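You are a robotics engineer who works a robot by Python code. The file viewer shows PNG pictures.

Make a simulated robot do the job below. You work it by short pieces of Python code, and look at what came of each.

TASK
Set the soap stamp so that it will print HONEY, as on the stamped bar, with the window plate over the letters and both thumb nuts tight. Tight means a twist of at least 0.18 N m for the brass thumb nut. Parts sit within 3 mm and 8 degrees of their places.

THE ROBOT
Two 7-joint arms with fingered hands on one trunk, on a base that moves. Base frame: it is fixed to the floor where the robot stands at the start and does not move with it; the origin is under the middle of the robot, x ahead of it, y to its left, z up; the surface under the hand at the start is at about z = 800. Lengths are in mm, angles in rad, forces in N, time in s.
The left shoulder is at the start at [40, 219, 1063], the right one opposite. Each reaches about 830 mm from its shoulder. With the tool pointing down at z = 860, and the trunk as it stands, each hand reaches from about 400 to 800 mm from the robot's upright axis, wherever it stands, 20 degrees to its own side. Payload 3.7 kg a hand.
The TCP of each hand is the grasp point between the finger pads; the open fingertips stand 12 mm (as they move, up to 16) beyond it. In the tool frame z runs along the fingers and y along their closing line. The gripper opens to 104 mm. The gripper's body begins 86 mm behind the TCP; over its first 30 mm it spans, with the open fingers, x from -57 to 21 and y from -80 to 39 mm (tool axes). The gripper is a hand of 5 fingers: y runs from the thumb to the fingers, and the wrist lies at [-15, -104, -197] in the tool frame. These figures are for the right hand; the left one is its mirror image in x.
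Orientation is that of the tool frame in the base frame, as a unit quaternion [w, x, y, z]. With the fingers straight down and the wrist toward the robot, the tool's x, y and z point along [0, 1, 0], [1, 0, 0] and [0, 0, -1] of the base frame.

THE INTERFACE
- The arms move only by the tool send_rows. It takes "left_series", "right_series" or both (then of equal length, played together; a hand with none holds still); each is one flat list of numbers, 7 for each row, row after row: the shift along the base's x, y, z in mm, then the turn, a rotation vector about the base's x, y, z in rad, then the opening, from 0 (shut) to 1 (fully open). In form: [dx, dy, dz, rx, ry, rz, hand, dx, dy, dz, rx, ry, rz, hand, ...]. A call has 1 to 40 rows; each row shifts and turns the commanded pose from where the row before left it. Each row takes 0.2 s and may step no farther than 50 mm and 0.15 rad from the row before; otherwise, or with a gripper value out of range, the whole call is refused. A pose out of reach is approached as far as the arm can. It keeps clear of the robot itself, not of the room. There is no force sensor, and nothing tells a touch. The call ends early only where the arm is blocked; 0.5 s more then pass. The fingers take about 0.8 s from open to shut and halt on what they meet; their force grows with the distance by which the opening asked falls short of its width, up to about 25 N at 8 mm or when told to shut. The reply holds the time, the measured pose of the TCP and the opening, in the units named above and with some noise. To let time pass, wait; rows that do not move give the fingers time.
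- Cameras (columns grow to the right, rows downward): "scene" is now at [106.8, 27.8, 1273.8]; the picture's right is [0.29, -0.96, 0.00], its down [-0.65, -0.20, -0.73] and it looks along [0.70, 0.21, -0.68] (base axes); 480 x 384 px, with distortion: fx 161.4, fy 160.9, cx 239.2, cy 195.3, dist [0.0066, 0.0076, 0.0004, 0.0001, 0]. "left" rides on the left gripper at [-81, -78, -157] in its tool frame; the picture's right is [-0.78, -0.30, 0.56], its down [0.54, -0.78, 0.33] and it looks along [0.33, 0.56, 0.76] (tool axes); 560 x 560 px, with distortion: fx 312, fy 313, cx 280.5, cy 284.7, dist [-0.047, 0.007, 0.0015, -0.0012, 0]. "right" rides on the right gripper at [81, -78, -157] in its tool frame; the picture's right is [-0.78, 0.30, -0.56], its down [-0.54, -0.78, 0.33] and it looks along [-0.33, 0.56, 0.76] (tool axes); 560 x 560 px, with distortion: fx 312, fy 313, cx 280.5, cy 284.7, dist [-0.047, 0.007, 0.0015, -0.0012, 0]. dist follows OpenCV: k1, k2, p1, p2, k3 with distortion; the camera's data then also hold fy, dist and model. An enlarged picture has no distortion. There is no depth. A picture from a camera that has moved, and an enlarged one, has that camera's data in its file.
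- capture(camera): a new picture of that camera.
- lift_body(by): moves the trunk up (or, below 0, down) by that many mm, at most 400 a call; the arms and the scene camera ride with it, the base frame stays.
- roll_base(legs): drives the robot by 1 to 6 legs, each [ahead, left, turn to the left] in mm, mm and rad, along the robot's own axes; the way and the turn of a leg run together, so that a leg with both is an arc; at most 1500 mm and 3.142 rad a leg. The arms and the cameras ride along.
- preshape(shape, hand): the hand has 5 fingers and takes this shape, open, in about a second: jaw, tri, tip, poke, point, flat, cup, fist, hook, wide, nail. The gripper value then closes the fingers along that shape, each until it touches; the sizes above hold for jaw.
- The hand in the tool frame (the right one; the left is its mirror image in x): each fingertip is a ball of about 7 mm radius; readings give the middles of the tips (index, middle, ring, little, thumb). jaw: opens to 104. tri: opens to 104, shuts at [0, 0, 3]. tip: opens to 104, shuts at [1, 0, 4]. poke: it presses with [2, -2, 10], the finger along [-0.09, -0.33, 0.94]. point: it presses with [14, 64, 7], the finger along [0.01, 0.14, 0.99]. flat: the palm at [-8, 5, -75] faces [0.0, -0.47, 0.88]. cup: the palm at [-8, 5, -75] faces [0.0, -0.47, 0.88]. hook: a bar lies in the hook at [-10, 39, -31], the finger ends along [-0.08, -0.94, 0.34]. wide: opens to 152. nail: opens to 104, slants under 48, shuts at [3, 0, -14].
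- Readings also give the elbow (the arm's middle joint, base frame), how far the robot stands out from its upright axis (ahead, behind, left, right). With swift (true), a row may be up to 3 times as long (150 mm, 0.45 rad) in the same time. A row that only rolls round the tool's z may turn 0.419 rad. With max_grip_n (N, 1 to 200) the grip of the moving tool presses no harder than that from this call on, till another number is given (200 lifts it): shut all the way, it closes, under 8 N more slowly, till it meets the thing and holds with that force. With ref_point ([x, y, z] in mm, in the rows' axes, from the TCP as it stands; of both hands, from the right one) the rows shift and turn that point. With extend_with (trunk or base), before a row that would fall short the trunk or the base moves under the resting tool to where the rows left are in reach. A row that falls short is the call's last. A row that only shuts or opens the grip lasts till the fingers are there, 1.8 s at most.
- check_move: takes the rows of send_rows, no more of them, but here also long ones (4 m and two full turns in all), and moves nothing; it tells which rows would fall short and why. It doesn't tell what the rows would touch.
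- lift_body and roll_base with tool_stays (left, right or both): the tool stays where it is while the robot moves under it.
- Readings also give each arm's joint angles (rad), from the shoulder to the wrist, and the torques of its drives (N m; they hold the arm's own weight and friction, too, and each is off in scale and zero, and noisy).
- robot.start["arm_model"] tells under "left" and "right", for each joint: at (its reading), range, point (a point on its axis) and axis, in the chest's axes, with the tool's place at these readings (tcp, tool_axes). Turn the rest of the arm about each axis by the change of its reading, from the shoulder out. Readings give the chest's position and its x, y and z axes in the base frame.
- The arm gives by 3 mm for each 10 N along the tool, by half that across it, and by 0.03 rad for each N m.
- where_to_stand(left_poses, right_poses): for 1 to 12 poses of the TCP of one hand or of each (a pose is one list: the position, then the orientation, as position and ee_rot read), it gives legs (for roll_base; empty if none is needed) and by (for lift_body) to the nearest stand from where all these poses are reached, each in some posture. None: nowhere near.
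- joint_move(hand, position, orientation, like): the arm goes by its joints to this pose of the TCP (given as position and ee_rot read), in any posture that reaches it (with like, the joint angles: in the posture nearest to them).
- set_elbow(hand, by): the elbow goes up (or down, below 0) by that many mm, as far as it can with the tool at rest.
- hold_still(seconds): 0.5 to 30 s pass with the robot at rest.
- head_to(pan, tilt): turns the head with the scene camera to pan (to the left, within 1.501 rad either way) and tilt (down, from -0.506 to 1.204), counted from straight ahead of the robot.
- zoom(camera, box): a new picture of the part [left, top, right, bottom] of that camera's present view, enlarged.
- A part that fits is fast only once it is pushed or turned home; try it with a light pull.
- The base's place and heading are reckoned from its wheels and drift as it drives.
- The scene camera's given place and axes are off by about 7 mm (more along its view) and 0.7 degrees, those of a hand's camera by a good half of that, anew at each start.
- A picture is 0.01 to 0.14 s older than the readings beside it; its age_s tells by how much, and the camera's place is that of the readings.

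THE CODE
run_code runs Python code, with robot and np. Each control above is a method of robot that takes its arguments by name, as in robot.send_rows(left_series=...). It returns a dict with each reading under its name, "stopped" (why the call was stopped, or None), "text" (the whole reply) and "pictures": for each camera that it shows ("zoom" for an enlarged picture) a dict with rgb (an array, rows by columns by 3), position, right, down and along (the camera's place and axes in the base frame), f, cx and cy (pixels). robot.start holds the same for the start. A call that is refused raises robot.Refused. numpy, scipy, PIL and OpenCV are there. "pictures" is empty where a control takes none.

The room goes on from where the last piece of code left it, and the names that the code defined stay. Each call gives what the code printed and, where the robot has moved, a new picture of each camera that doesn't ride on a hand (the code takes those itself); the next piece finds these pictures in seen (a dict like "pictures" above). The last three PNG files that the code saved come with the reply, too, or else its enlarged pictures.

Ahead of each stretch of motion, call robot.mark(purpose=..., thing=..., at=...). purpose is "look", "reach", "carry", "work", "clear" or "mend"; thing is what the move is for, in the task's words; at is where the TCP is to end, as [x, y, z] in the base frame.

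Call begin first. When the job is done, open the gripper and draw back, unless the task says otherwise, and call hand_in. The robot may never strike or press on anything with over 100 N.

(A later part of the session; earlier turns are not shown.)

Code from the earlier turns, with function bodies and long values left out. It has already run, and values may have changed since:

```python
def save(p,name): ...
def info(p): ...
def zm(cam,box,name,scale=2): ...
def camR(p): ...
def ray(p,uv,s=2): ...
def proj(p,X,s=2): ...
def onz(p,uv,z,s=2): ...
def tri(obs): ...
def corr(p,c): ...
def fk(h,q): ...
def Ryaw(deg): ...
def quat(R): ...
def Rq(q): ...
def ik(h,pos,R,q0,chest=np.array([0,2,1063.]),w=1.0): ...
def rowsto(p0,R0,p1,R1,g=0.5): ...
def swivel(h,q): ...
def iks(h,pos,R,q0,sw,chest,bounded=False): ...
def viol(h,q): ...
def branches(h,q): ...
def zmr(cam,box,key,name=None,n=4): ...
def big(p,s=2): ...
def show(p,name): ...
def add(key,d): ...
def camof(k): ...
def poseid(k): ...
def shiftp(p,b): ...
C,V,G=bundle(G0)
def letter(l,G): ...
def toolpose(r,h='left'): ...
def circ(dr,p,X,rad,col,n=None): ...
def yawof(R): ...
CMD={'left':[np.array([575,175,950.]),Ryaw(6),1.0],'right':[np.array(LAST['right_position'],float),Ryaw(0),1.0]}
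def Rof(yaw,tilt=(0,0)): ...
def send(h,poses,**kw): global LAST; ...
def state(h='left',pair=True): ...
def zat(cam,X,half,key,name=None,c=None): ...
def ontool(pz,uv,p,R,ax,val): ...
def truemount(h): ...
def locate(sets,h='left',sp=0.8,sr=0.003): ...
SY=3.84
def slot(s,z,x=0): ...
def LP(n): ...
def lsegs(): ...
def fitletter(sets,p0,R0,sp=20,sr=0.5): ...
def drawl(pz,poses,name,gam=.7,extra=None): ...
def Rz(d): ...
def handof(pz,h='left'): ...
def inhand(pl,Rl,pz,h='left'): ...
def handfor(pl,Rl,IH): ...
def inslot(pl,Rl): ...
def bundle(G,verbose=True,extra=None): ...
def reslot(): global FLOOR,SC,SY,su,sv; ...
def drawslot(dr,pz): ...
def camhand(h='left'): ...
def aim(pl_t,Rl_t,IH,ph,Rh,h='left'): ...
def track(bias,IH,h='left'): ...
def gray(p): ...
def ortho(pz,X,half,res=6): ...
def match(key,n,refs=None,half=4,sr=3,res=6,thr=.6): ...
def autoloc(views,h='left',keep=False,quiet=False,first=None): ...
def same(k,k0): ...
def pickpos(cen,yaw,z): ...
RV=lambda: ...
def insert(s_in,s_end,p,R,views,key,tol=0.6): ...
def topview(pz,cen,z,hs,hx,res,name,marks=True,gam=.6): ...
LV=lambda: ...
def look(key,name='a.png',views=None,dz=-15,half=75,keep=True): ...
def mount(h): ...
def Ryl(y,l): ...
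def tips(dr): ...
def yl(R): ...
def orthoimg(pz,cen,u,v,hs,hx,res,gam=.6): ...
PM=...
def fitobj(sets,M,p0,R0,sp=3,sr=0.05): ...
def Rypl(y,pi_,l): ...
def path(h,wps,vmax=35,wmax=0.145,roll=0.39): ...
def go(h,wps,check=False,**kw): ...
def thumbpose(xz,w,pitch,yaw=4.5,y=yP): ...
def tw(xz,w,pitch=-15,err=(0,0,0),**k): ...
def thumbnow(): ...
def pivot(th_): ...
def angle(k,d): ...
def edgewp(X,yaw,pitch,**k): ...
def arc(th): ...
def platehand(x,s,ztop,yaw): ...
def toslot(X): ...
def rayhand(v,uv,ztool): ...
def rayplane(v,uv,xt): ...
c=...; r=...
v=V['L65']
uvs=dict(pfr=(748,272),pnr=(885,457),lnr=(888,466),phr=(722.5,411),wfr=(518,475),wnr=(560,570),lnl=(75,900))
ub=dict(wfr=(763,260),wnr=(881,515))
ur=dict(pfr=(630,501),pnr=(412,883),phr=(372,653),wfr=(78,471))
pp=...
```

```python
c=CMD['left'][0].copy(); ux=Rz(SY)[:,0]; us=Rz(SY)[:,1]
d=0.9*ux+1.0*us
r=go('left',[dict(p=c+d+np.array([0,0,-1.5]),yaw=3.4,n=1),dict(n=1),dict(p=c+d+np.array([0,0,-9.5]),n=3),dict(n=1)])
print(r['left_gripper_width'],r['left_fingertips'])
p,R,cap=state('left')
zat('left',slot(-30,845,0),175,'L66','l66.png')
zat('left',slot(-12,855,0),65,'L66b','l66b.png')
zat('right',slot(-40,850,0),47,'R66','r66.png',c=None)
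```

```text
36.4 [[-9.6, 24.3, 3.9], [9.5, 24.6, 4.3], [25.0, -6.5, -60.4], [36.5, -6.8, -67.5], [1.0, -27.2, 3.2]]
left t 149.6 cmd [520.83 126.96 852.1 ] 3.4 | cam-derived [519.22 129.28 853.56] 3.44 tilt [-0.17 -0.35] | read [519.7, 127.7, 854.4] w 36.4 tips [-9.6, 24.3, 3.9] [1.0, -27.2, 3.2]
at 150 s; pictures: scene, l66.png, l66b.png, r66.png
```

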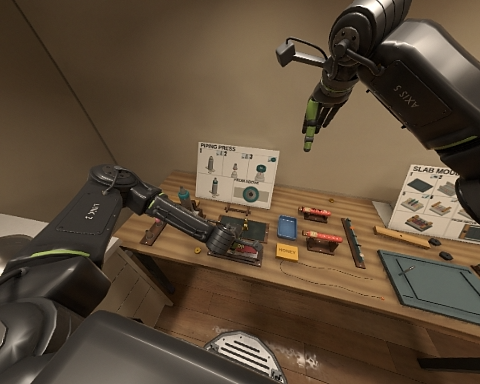

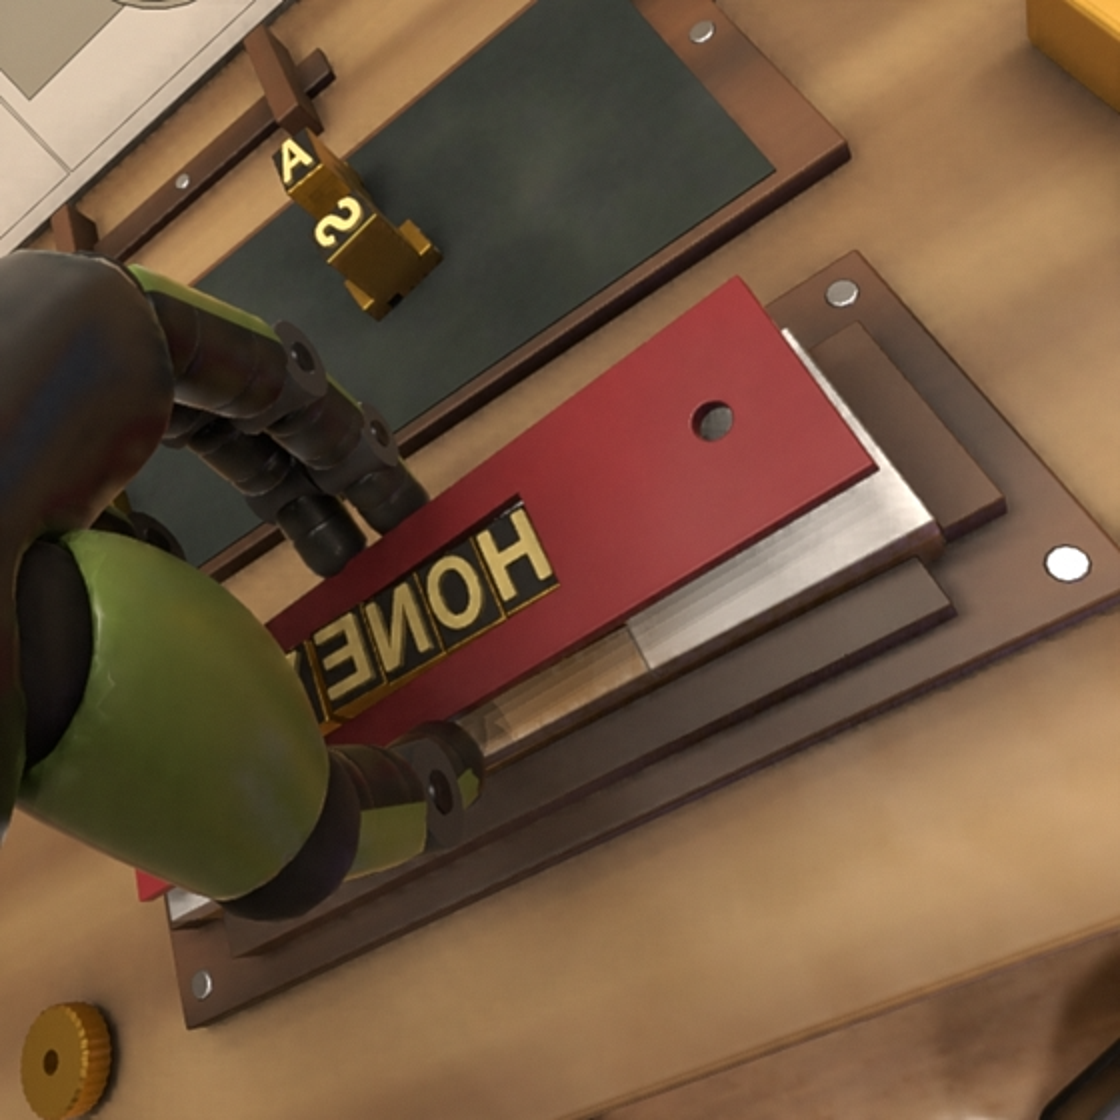

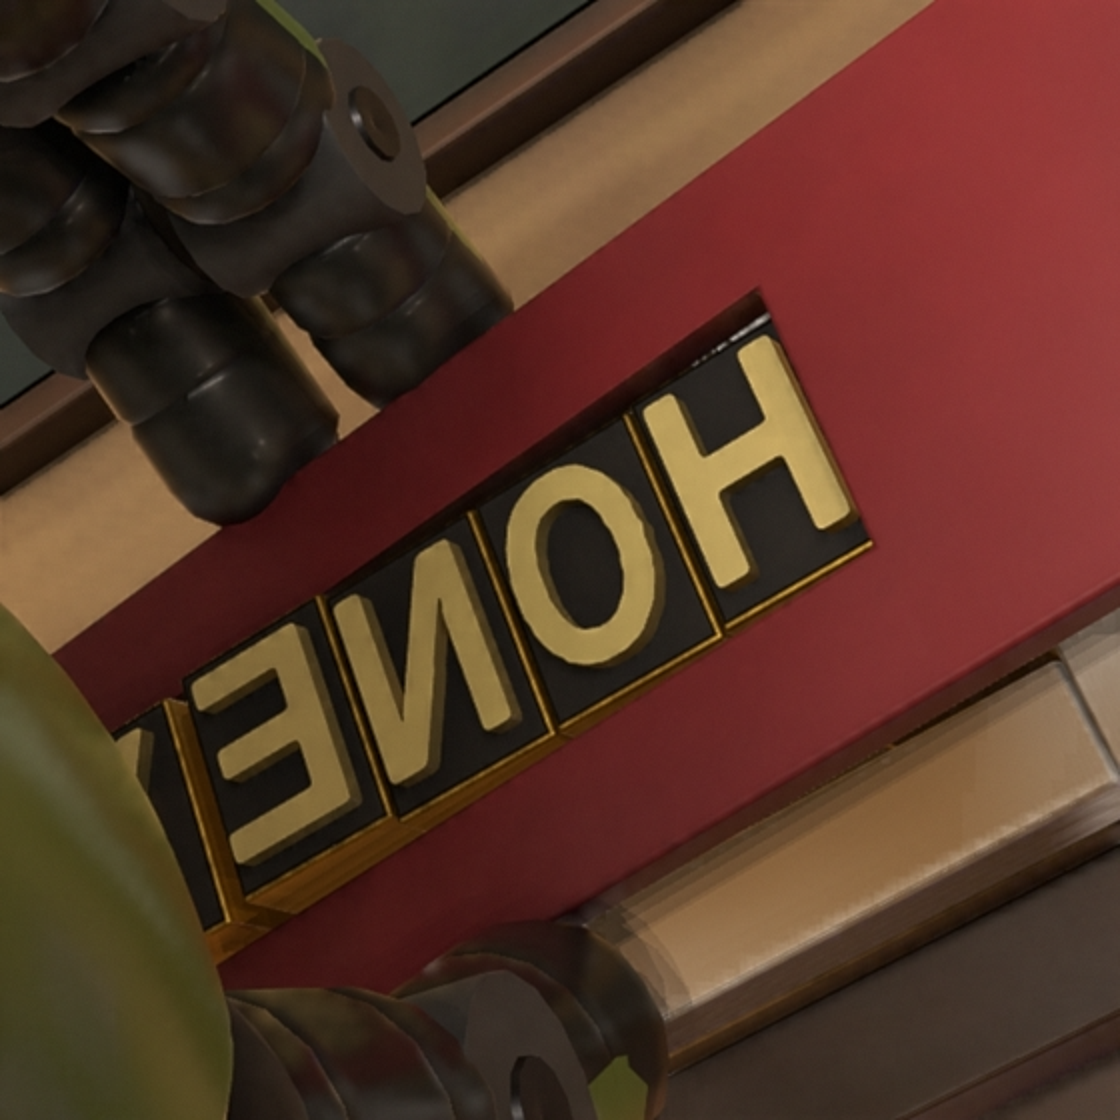

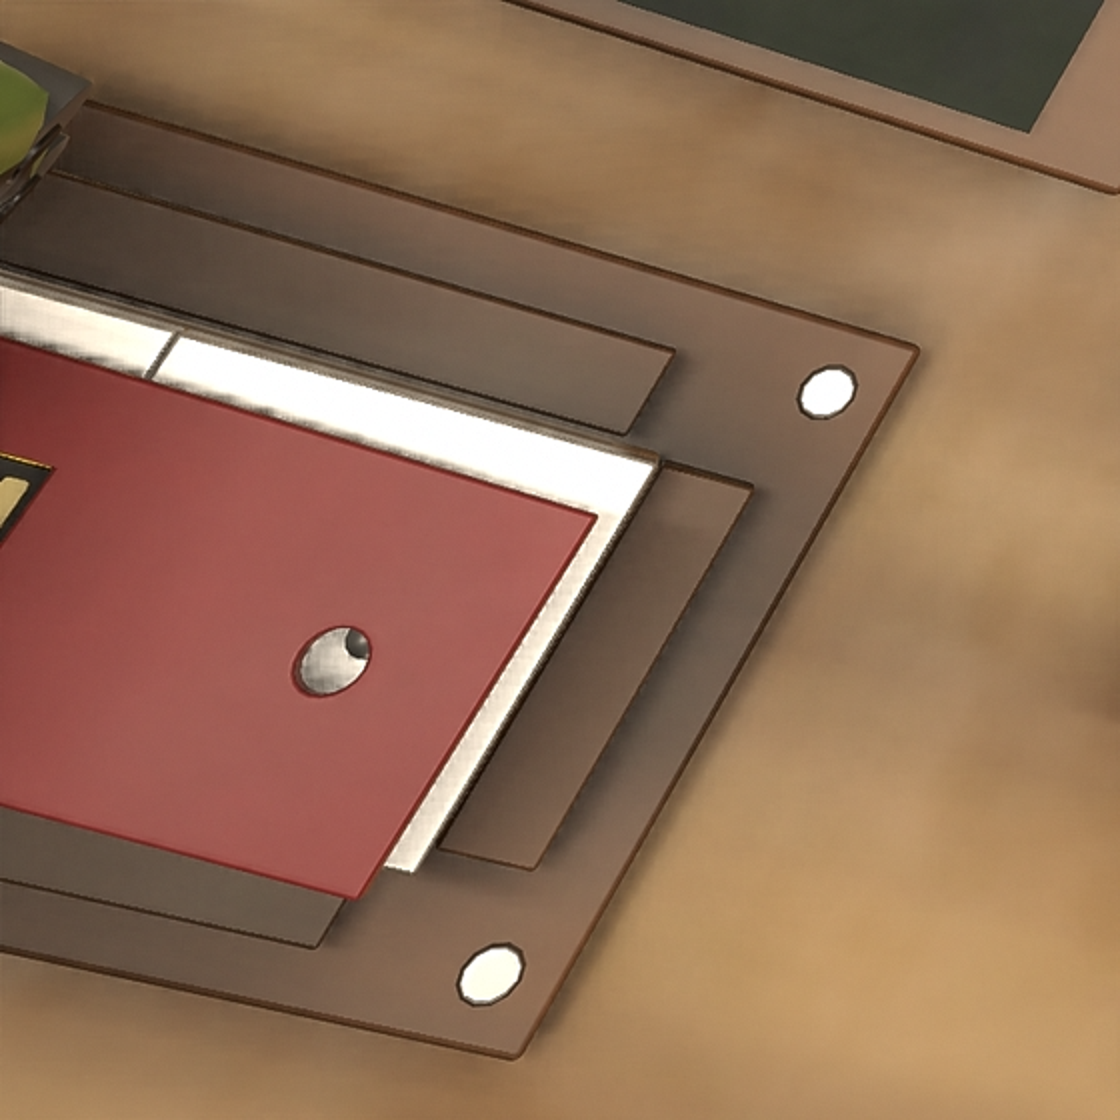

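```python
out=locate([('L66',dict(rfr=(842.5,293),rnr=(1067,563.5),rnl=(202,985),mnr=(775,170),riv=(702,32),enr=(649,671),hnr=(935,521)))],'left')
same('L66b','L66')
out=locate([('R66',dict(rfr=(828,392),rnr=(491,973.5),hfr=(659,458),efr=(179,335),hnr=(413,871)))],'right',sp=3,sr=0.01)
v=V['L66']
uvs=dict(pfr=(736,275),pnr=(874,461),lnr=(878,471),phr=(712.5,420.5),wfr=(519,494),wnr=(560,586),lnl=(142,901))
ub=dict(wfr=(760,286),wnr=(874,543))
ur=dict(pfr=(598,516),pnr=(359,899),phr=(331,661),wfr=(57,467))
for sets in ([(v,uvs),(V['L66b'],ub)],[(v,uvs),(V['L66b'],ub),(V['R66'],ur)]):
    res=fitobj(sets,PM,slot(0,855,0),Rz(3.8),5,0.2)
    pp,Rp=res
    print(inslot(pp,Rp))
    ph,Rh=handof(v); print(ph, 'plate top centre in hand',Rh.T@(pp-ph), np.round(Rh.T@Rp,3).tolist())
    for n in ('wfr','wnr','wfl','wnl','phr','phl'): print('  ',n,toslot(pp+Rp@np.array(PM[n])),toslot(pp+Rp@(np.array(PM[n])-[0,0,4])))
for nm,uv in dict(Hfl=(633,409),Hnl=(724,629),Hnr=(872,541),Ofr=(625,417),Nfr=(470,513),Efr=(317,597),Efl=(184,678),Enl=(243,901),Yfr=(166,699)).items(): print(nm,toslot(onz(V['L66b'],uv,853.8)))
```

```text
located [520.41 128.44 853.9 ] 3.38 tilt [-0.17 -0.35] corr [ 0.17 -1.41  0.05] [0.02 0.02 0.05] rms px 1.26
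located [ 659.2   -31.35 1254.3 ] 0.07 tilt [-0.38 -0.02] corr [-0.42 -0.38  1.57] [-0.15 -0.1  -0.03] rms px 2.99
obj at [519.11 129.08 853.54] ypr [ 3.06  2.23 -6.26] rms 1.86 sd [0.29 0.18 0.49] [0.45 0.7  0.23]
slot coords: x -0.20 s 1.66 z 853.54 ypr [-0.77  2.23 -6.26]
(np.float64(-0.20359414725176722), np.float64(1.6552838745358447))
[520.41 128.44 853.9 ] plate top centre in hand [ 0.72 -1.27  0.36] [[-0.005, 0.995, 0.103], [0.999, 0.002, 0.036], [0.035, 0.103, -0.994]]
   wfr [  9.61 -34.36 857.08] [  9.45 -34.8  853.1 ]
   wnr [-10.37 -34.1  857.85] [-10.53 -34.53 853.88]
   wfl [ 10.26  37.4  849.21] [ 10.1   36.97 845.24]
   wnl [ -9.72  37.67 849.99] [ -9.88  37.24 846.01]
   phr [ -0.51 -70.12 861.39] [ -0.67 -70.55 857.42]
   phl [  0.8   73.42 845.66] [  0.64  72.98 841.69]
obj at [518.68 128.71 854.34] ypr [ 2.71  2.81 -6.95] rms 2.29 sd [0.15 0.08 0.36] [0.36 0.74 0.13]
slot coords: x -0.65 s 1.32 z 854.34 ypr [-1.11  2.81 -6.95]
(np.float64(-0.6496215621105365), np.float64(1.3176749053109715))
[520.41 128.44 853.9 ] plate top centre in hand [ 0.38 -1.71 -0.44] [[-0.011, 0.993, 0.115], [0.999, 0.006, 0.047], [0.046, 0.115, -0.992]]
   wfr [  9.   -34.71 858.21] [  8.8  -35.19 854.25]
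   wnr [-10.97 -34.32 859.19] [-11.17 -34.8  855.23]
   wfl [  9.97  36.95 849.48] [  9.76  36.47 845.52]
   wnl [-10.    37.34 850.46] [-10.21  36.86 846.5 ]
   phr [ -1.27 -70.35 863.06] [ -1.47 -70.83 859.09]
   phl [  0.67  72.97 845.6 ] [  0.46  72.49 841.63]
Hfl [  8.51 -21.62 853.8 ]
Hnl [ -8.71 -21.34 853.8 ]
Hnr [ -8.57 -32.91 853.8 ]
Ofr [  8.31 -20.85 853.8 ]
Nfr [  8.32  -7.34 853.8 ]
Efr [  9.07   6.37 853.8 ]
Efl [  9.19  19.09 853.8 ]
Enl [ -8.3  19.7 853.8]
Yfr [  8.49  21.1  853.8 ]
at 150 s; pictures: none, as the robot has not moved
```

```python
c=CMD['left'][0].copy()
d=0.5*ux-1.4*us
r=go('left',[dict(p=c+d+np.array([0,0,0.5]),yaw=4.0,n=1),dict(n=1),dict(p=c+d+np.array([0,0,-4.5]),n=2),dict(n=1)])
print(r['left_gripper_width'],r['left_fingertips'])
p,R,cap=state('left')
zat('left',slot(-30,845,0),175,'L67','l67.png')
zat('left',slot(-12,855,0),65,'L67b','l67b.png')
zat('right',slot(-40,850,0),47,'R67','r67.png',c=None)
```

```text
36.7 [[-9.6, 24.3, 3.9], [9.5, 24.6, 4.3], [25.0, -6.5, -60.4], [36.5, -6.8, -67.5], [1.0, -27.2, 3.2]]
left t 150.8 cmd [521.42 125.59 847.6 ] 4.0 | cam-derived [519.21 127.05 849.58] 3.91 tilt [-0.02 -0.33] | read [520.1, 124.9, 851.5] w 36.7 tips [-9.6, 24.3, 3.9] [1.0, -27.2, 3.2]
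at 151 s; pictures: scene, l67.png, l67b.png, r67.png
```

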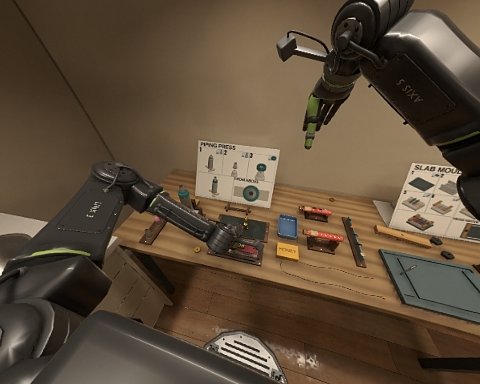

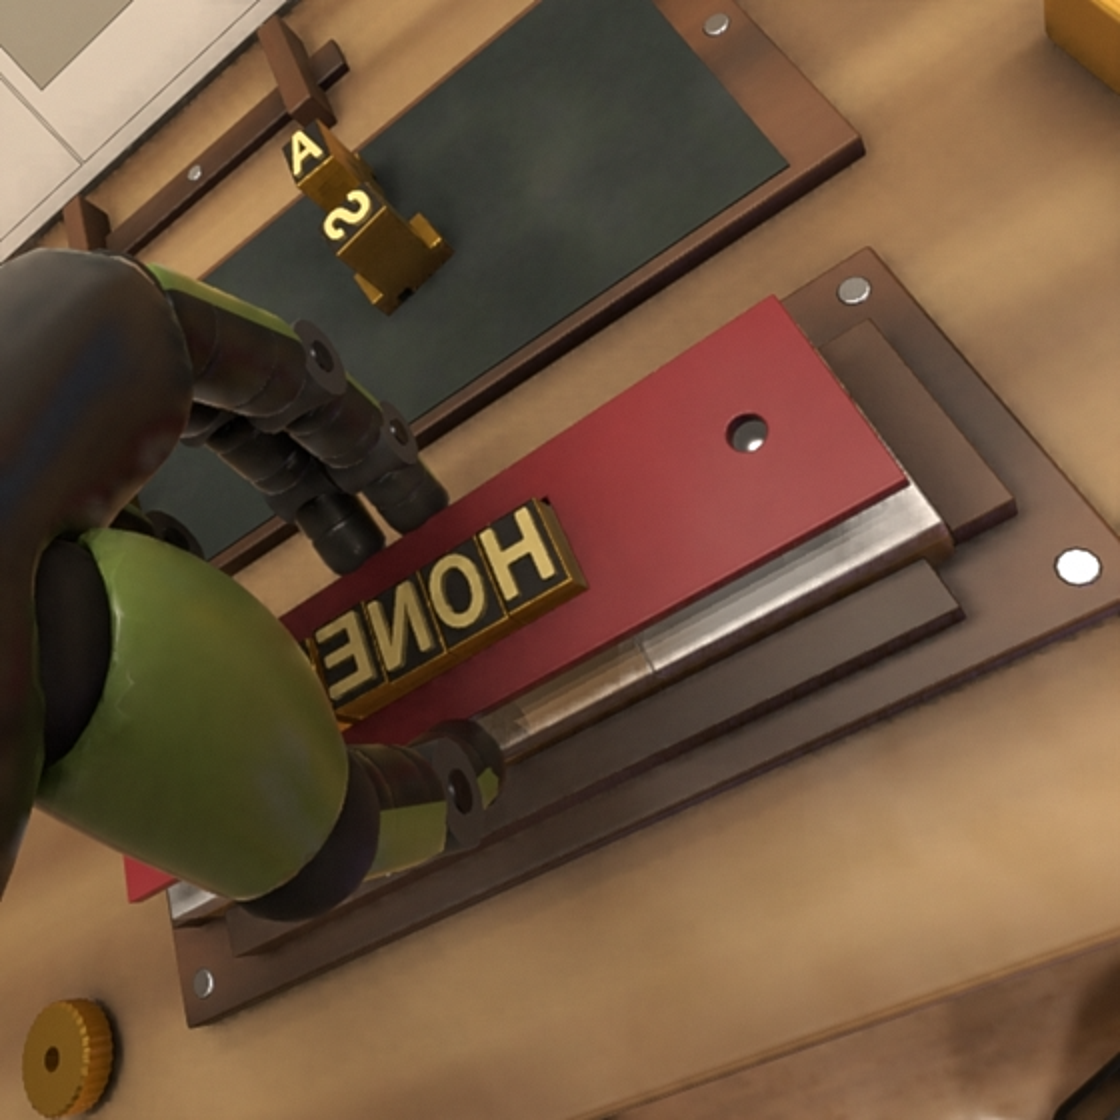

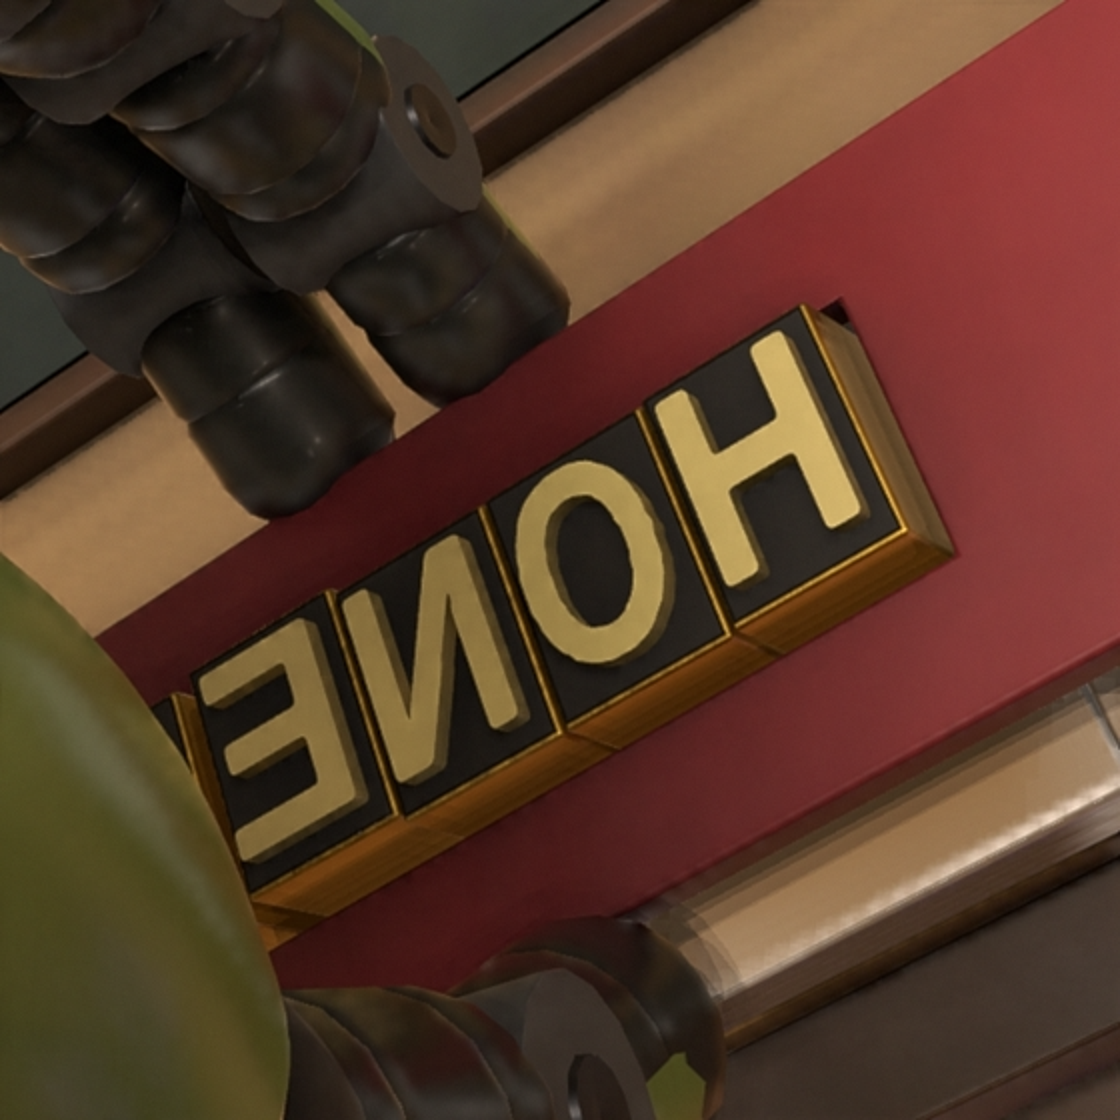

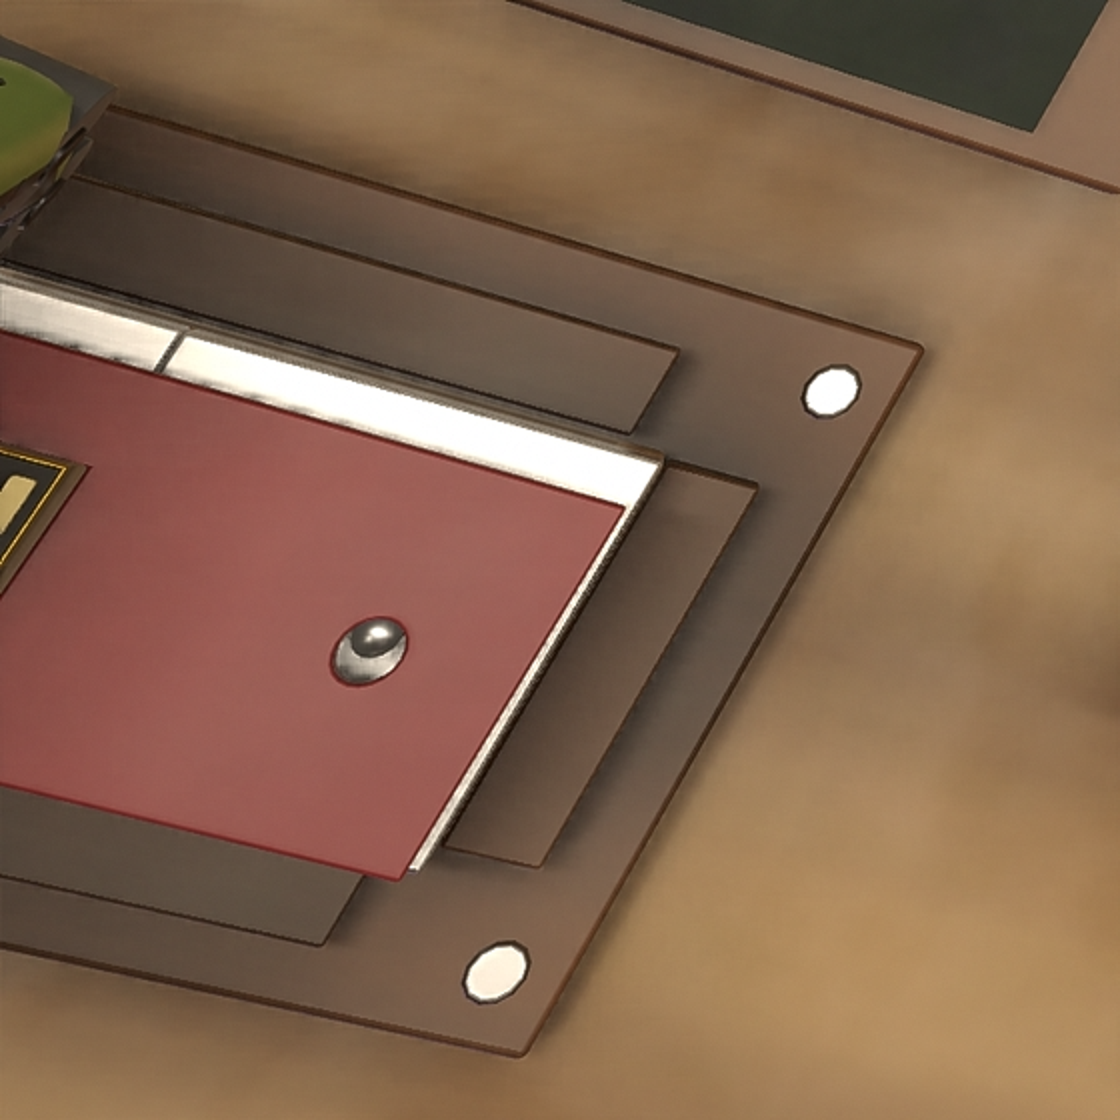

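```python
out=locate([('L67',dict(rfr=(853.5,290.5),rnr=(1078,567),rnl=(204,983),mnr=(789,166),riv=(716,25),enr=(655,671),hnr=(945,524)))],'left')
same('L67b','L67')
out=locate([('R67',dict(rfr=(832,391.5),rnr=(496.5,972),hfr=(664,457),efr=(184,334),hnr=(418,870)))],'right',sp=3,sr=0.01)
v=V['L67']
uvs=dict(pfr=(773,294),pnr=(905,476),lnr=(909,485),phr=(746.5,433),wfr=(547,496),wnr=(588,588),lnl=(130,902))
ub=dict(wfr=(841,296),wnr=(958,554))
ur=dict(pfr=(626,508),pnr=(402,880),phr=(368.5,651.5),wfr=(91,466))
for sets in ([(v,uvs),(V['L67b'],ub)],[(v,uvs),(V['L67b'],ub),(V['R67'],ur)]):
    res=fitobj(sets,PM,slot(0,850,0),Rz(3.8),5,0.2)
    pp,Rp=res
    print(inslot(pp,Rp))
    ph,Rh=handof(v); print(ph, 'plate top centre in hand',Rh.T@(pp-ph))
    for n in ('phr','phl'): print('  ',n,toslot(pp+Rp@np.array(PM[n])),toslot(pp+Rp@(np.array(PM[n])-[0,0,4])))
print('stud',toslot(onz(V['R67'],(375,636),845)), 'hole',toslot(onz(V['R67'],(368.5,651.5),852)))
zat('left',slot(-72,850,0),25,'L67c','l67c.png')
```

```text
located [520.26 126.73 850.37] 3.85 tilt [-0.05 -0.32] corr [-0.48 -1.26 -0.16] [0.   0.03 0.06] rms px 1.63
located [ 658.91  -31.26 1254.54] 0.01 tilt [-0.39  0.  ] corr [-0.48 -0.36  1.67] [-0.19 -0.09  0.  ] rms px 3.11
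obj at [519.11 127.35 849.86] ypr [ 3.72  1.65 -0.54] rms 2.16 sd [0.33 0.16 0.5 ] [0.5  0.94 0.25]
slot coords: x -0.31 s -0.07 z 849.86 ypr [-0.11  1.65 -0.54]
(np.float64(-0.31299593593279557), np.float64(-0.06994907551899601))
[520.26 126.73 850.37] plate top centre in hand [ 0.7  -1.1   0.51]
   phr [ -0.08 -72.27 850.52] [ -0.19 -72.3  846.52]
   phl [  0.15  72.13 849.17] [  0.03  72.09 845.17]
obj at [518.59 127.04 850.68] ypr [ 3.48  1.67 -1.3 ] rms 2.29 sd [0.18 0.09 0.48] [0.54 1.04 0.16]
slot coords: x -0.85 s -0.35 z 850.68 ypr [-0.35  1.67 -1.3 ]
(np.float64(-0.8510158167422877), np.float64(-0.34901719272322873))
[520.26 126.73 850.37] plate top centre in hand [ 0.42 -1.64 -0.32]
   phr [ -0.89 -72.53 852.31] [ -1.01 -72.62 848.31]
   phl [ -0.11  71.83 849.03] [ -0.23  71.74 845.04]
stud [ -0.43 -71.87 845.  ] hole [ -1.3  -72.26 852.  ]
at 151 s; pictures: l67c.png
```

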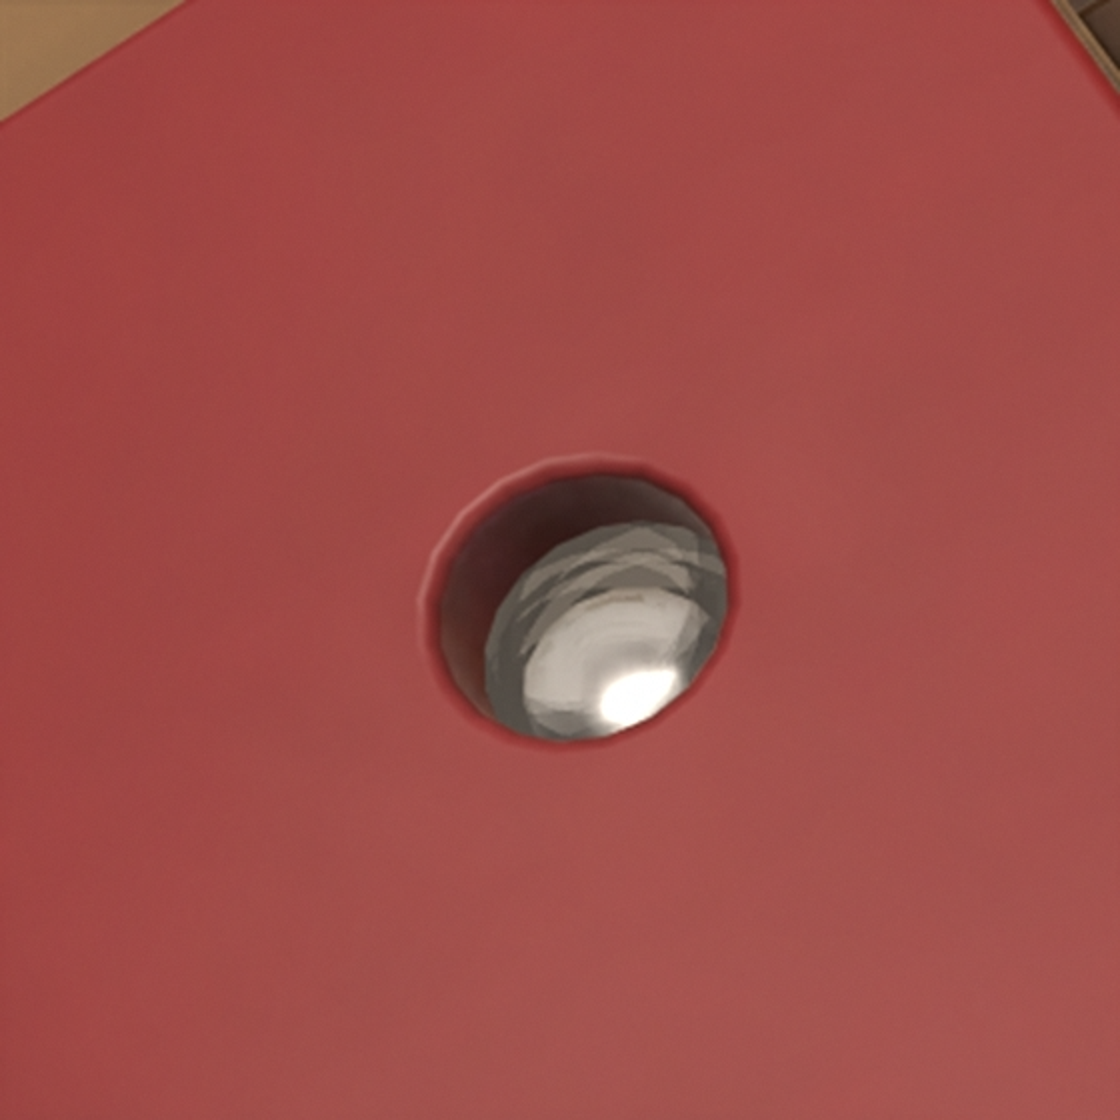

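```python
c=CMD['left'][0].copy()
d=0.4*ux+0.2*us
r=go('left',[dict(p=c+d+np.array([0,0,-8.0]),yaw=4.1,n=3),dict(n=1)])
print(r['left_gripper_width'],r['left_fingertips'],r['left_position'])
zat('right',slot(-40,850,0),47,'R68','r68.png',c=None)
robot.mark(purpose='clear',thing='window plate',at=[float(a) for a in CMD['left'][0]+np.array([0,0,1])])
r=go('left',[dict(g=46/104,n=1),dict(n=1)])
p,R,cap=state('left')
zat('left',slot(-30,840,0),175,'L68','l68.png')
zat('left',slot(-72,840,0),45,'L68b','l68b.png')
```

```text
36.9 [[-9.6, 24.3, 3.9], [9.5, 24.6, 4.3], [25.0, -6.5, -60.4], [36.5, -6.8, -67.5], [1.5, -26.4, 1.8]] [522.0, 127.1, 842.2]
left t 153.5 cmd [521.81 125.82 839.6 ] 4.1 | cam-derived [521.1  127.72 841.32] 3.88 tilt [-0.08 -0.25] | read [522.0, 127.0, 842.4] w 45.7 tips [-8.6, 29.9, 4.3] [-1.2, -31.2, 2.9]
at 154 s; pictures: scene, r68.png, l68.png, l68b.png
```

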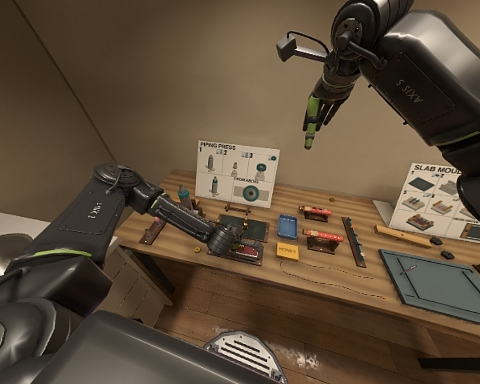

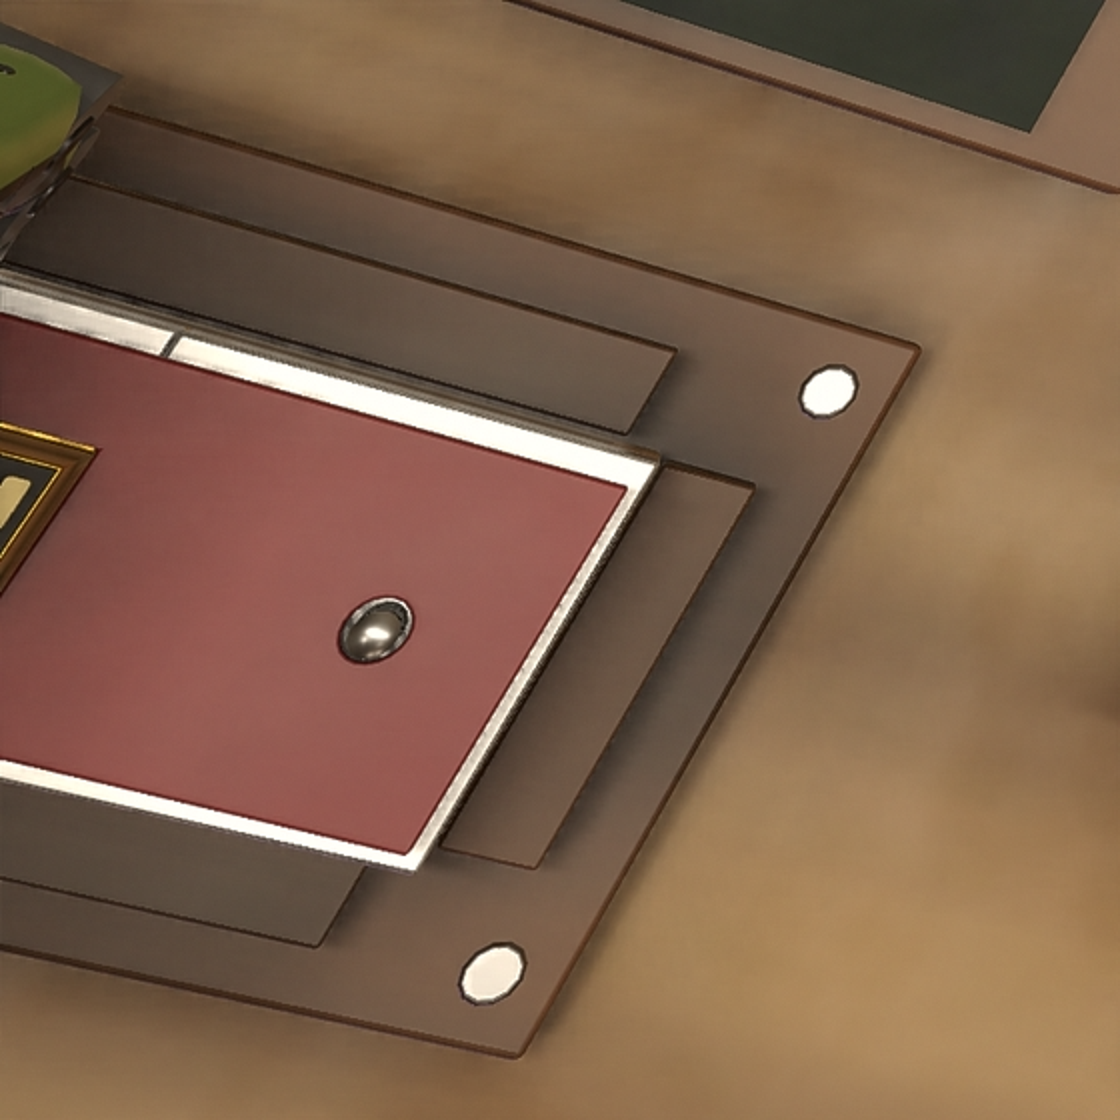

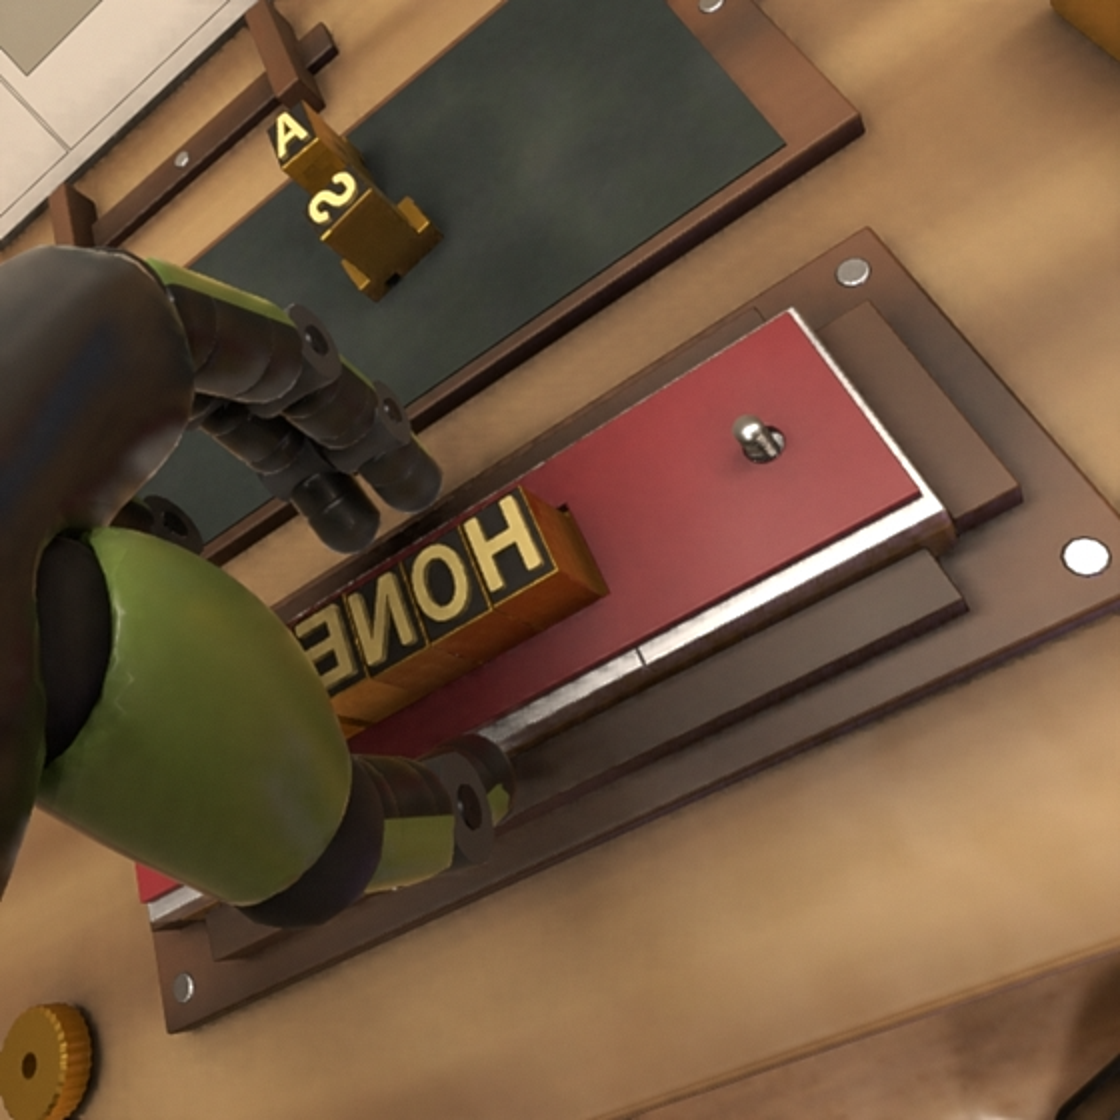

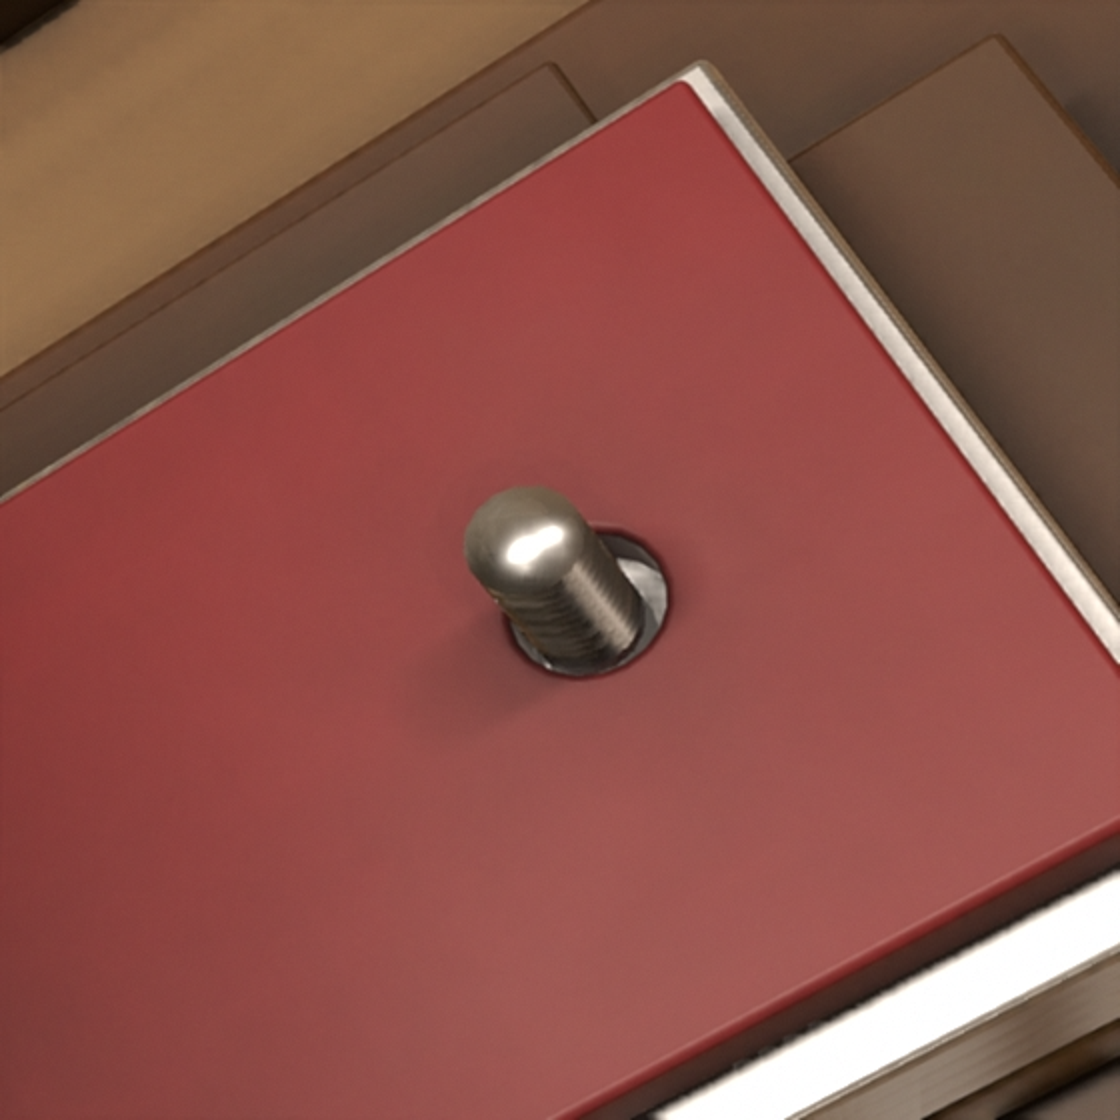

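```python
out=locate([('L68',dict(rfr=(852.5,271),rnr=(1086,556),rnl=(184,988),mnr=(785,145),enr=(644,666),hnr=(944,509),hfr=(792,307),hnl=(152,924)))],'left')
same('L68b','L68')
v=V['L68']
uvs=dict(pfr=(788,312),pnr=(918,490),lnr=(922,498),phr=(763,443.5),wfr=(565,504),wnr=(609,593),lnl=(142,903))
res=fitobj([(v,uvs)],PM,slot(0,836,0),Rz(3.8),5,0.2); pp,Rp=res; print(inslot(pp,Rp))
for z in (843,844,845,846): print(z,toslot(onz(V['L68b'],(527,545),z)))
print('hole',toslot(onz(V['L68b'],(588,601),835.8)))
zat('left',G['nut1']+np.array([0,0,-5]),30,'L68n','l68n.png'); same('L68n','L68')
zat('scene',G['nut1']+np.array([0,0,-5]),14,'S68n','s68n.png')
zat('right',np.array([957,-293,810.]),47,'R68n','r68n.png')
```

```text
located [521.49 127.14 842.33] 3.79 tilt [-0.09 -0.2 ] corr [-0.11 -0.84 -0.8 ] [ 0.03 -0.01  0.1 ] rms px 1.3
obj at [519.99 127.12 836.9 ] ypr [3.82 1.15 1.46] rms 1.16 sd [0.29 0.14 0.56] [0.7  1.66 0.22]
slot coords: x 0.54 s -0.35 z 836.90 ypr [-0.    1.15  1.46]
(np.float64(0.5441678446358287), np.float64(-0.3540228816747662))
843 [  0.6 -72.1 843. ]
844 [  0.13 -72.14 844.  ]
845 [ -0.35 -72.18 845.  ]
846 [ -0.82 -72.23 846.  ]
hole [  0.18 -72.68 835.8 ]
at 154 s; pictures: l68n.png, s68n.png, r68n.png
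```

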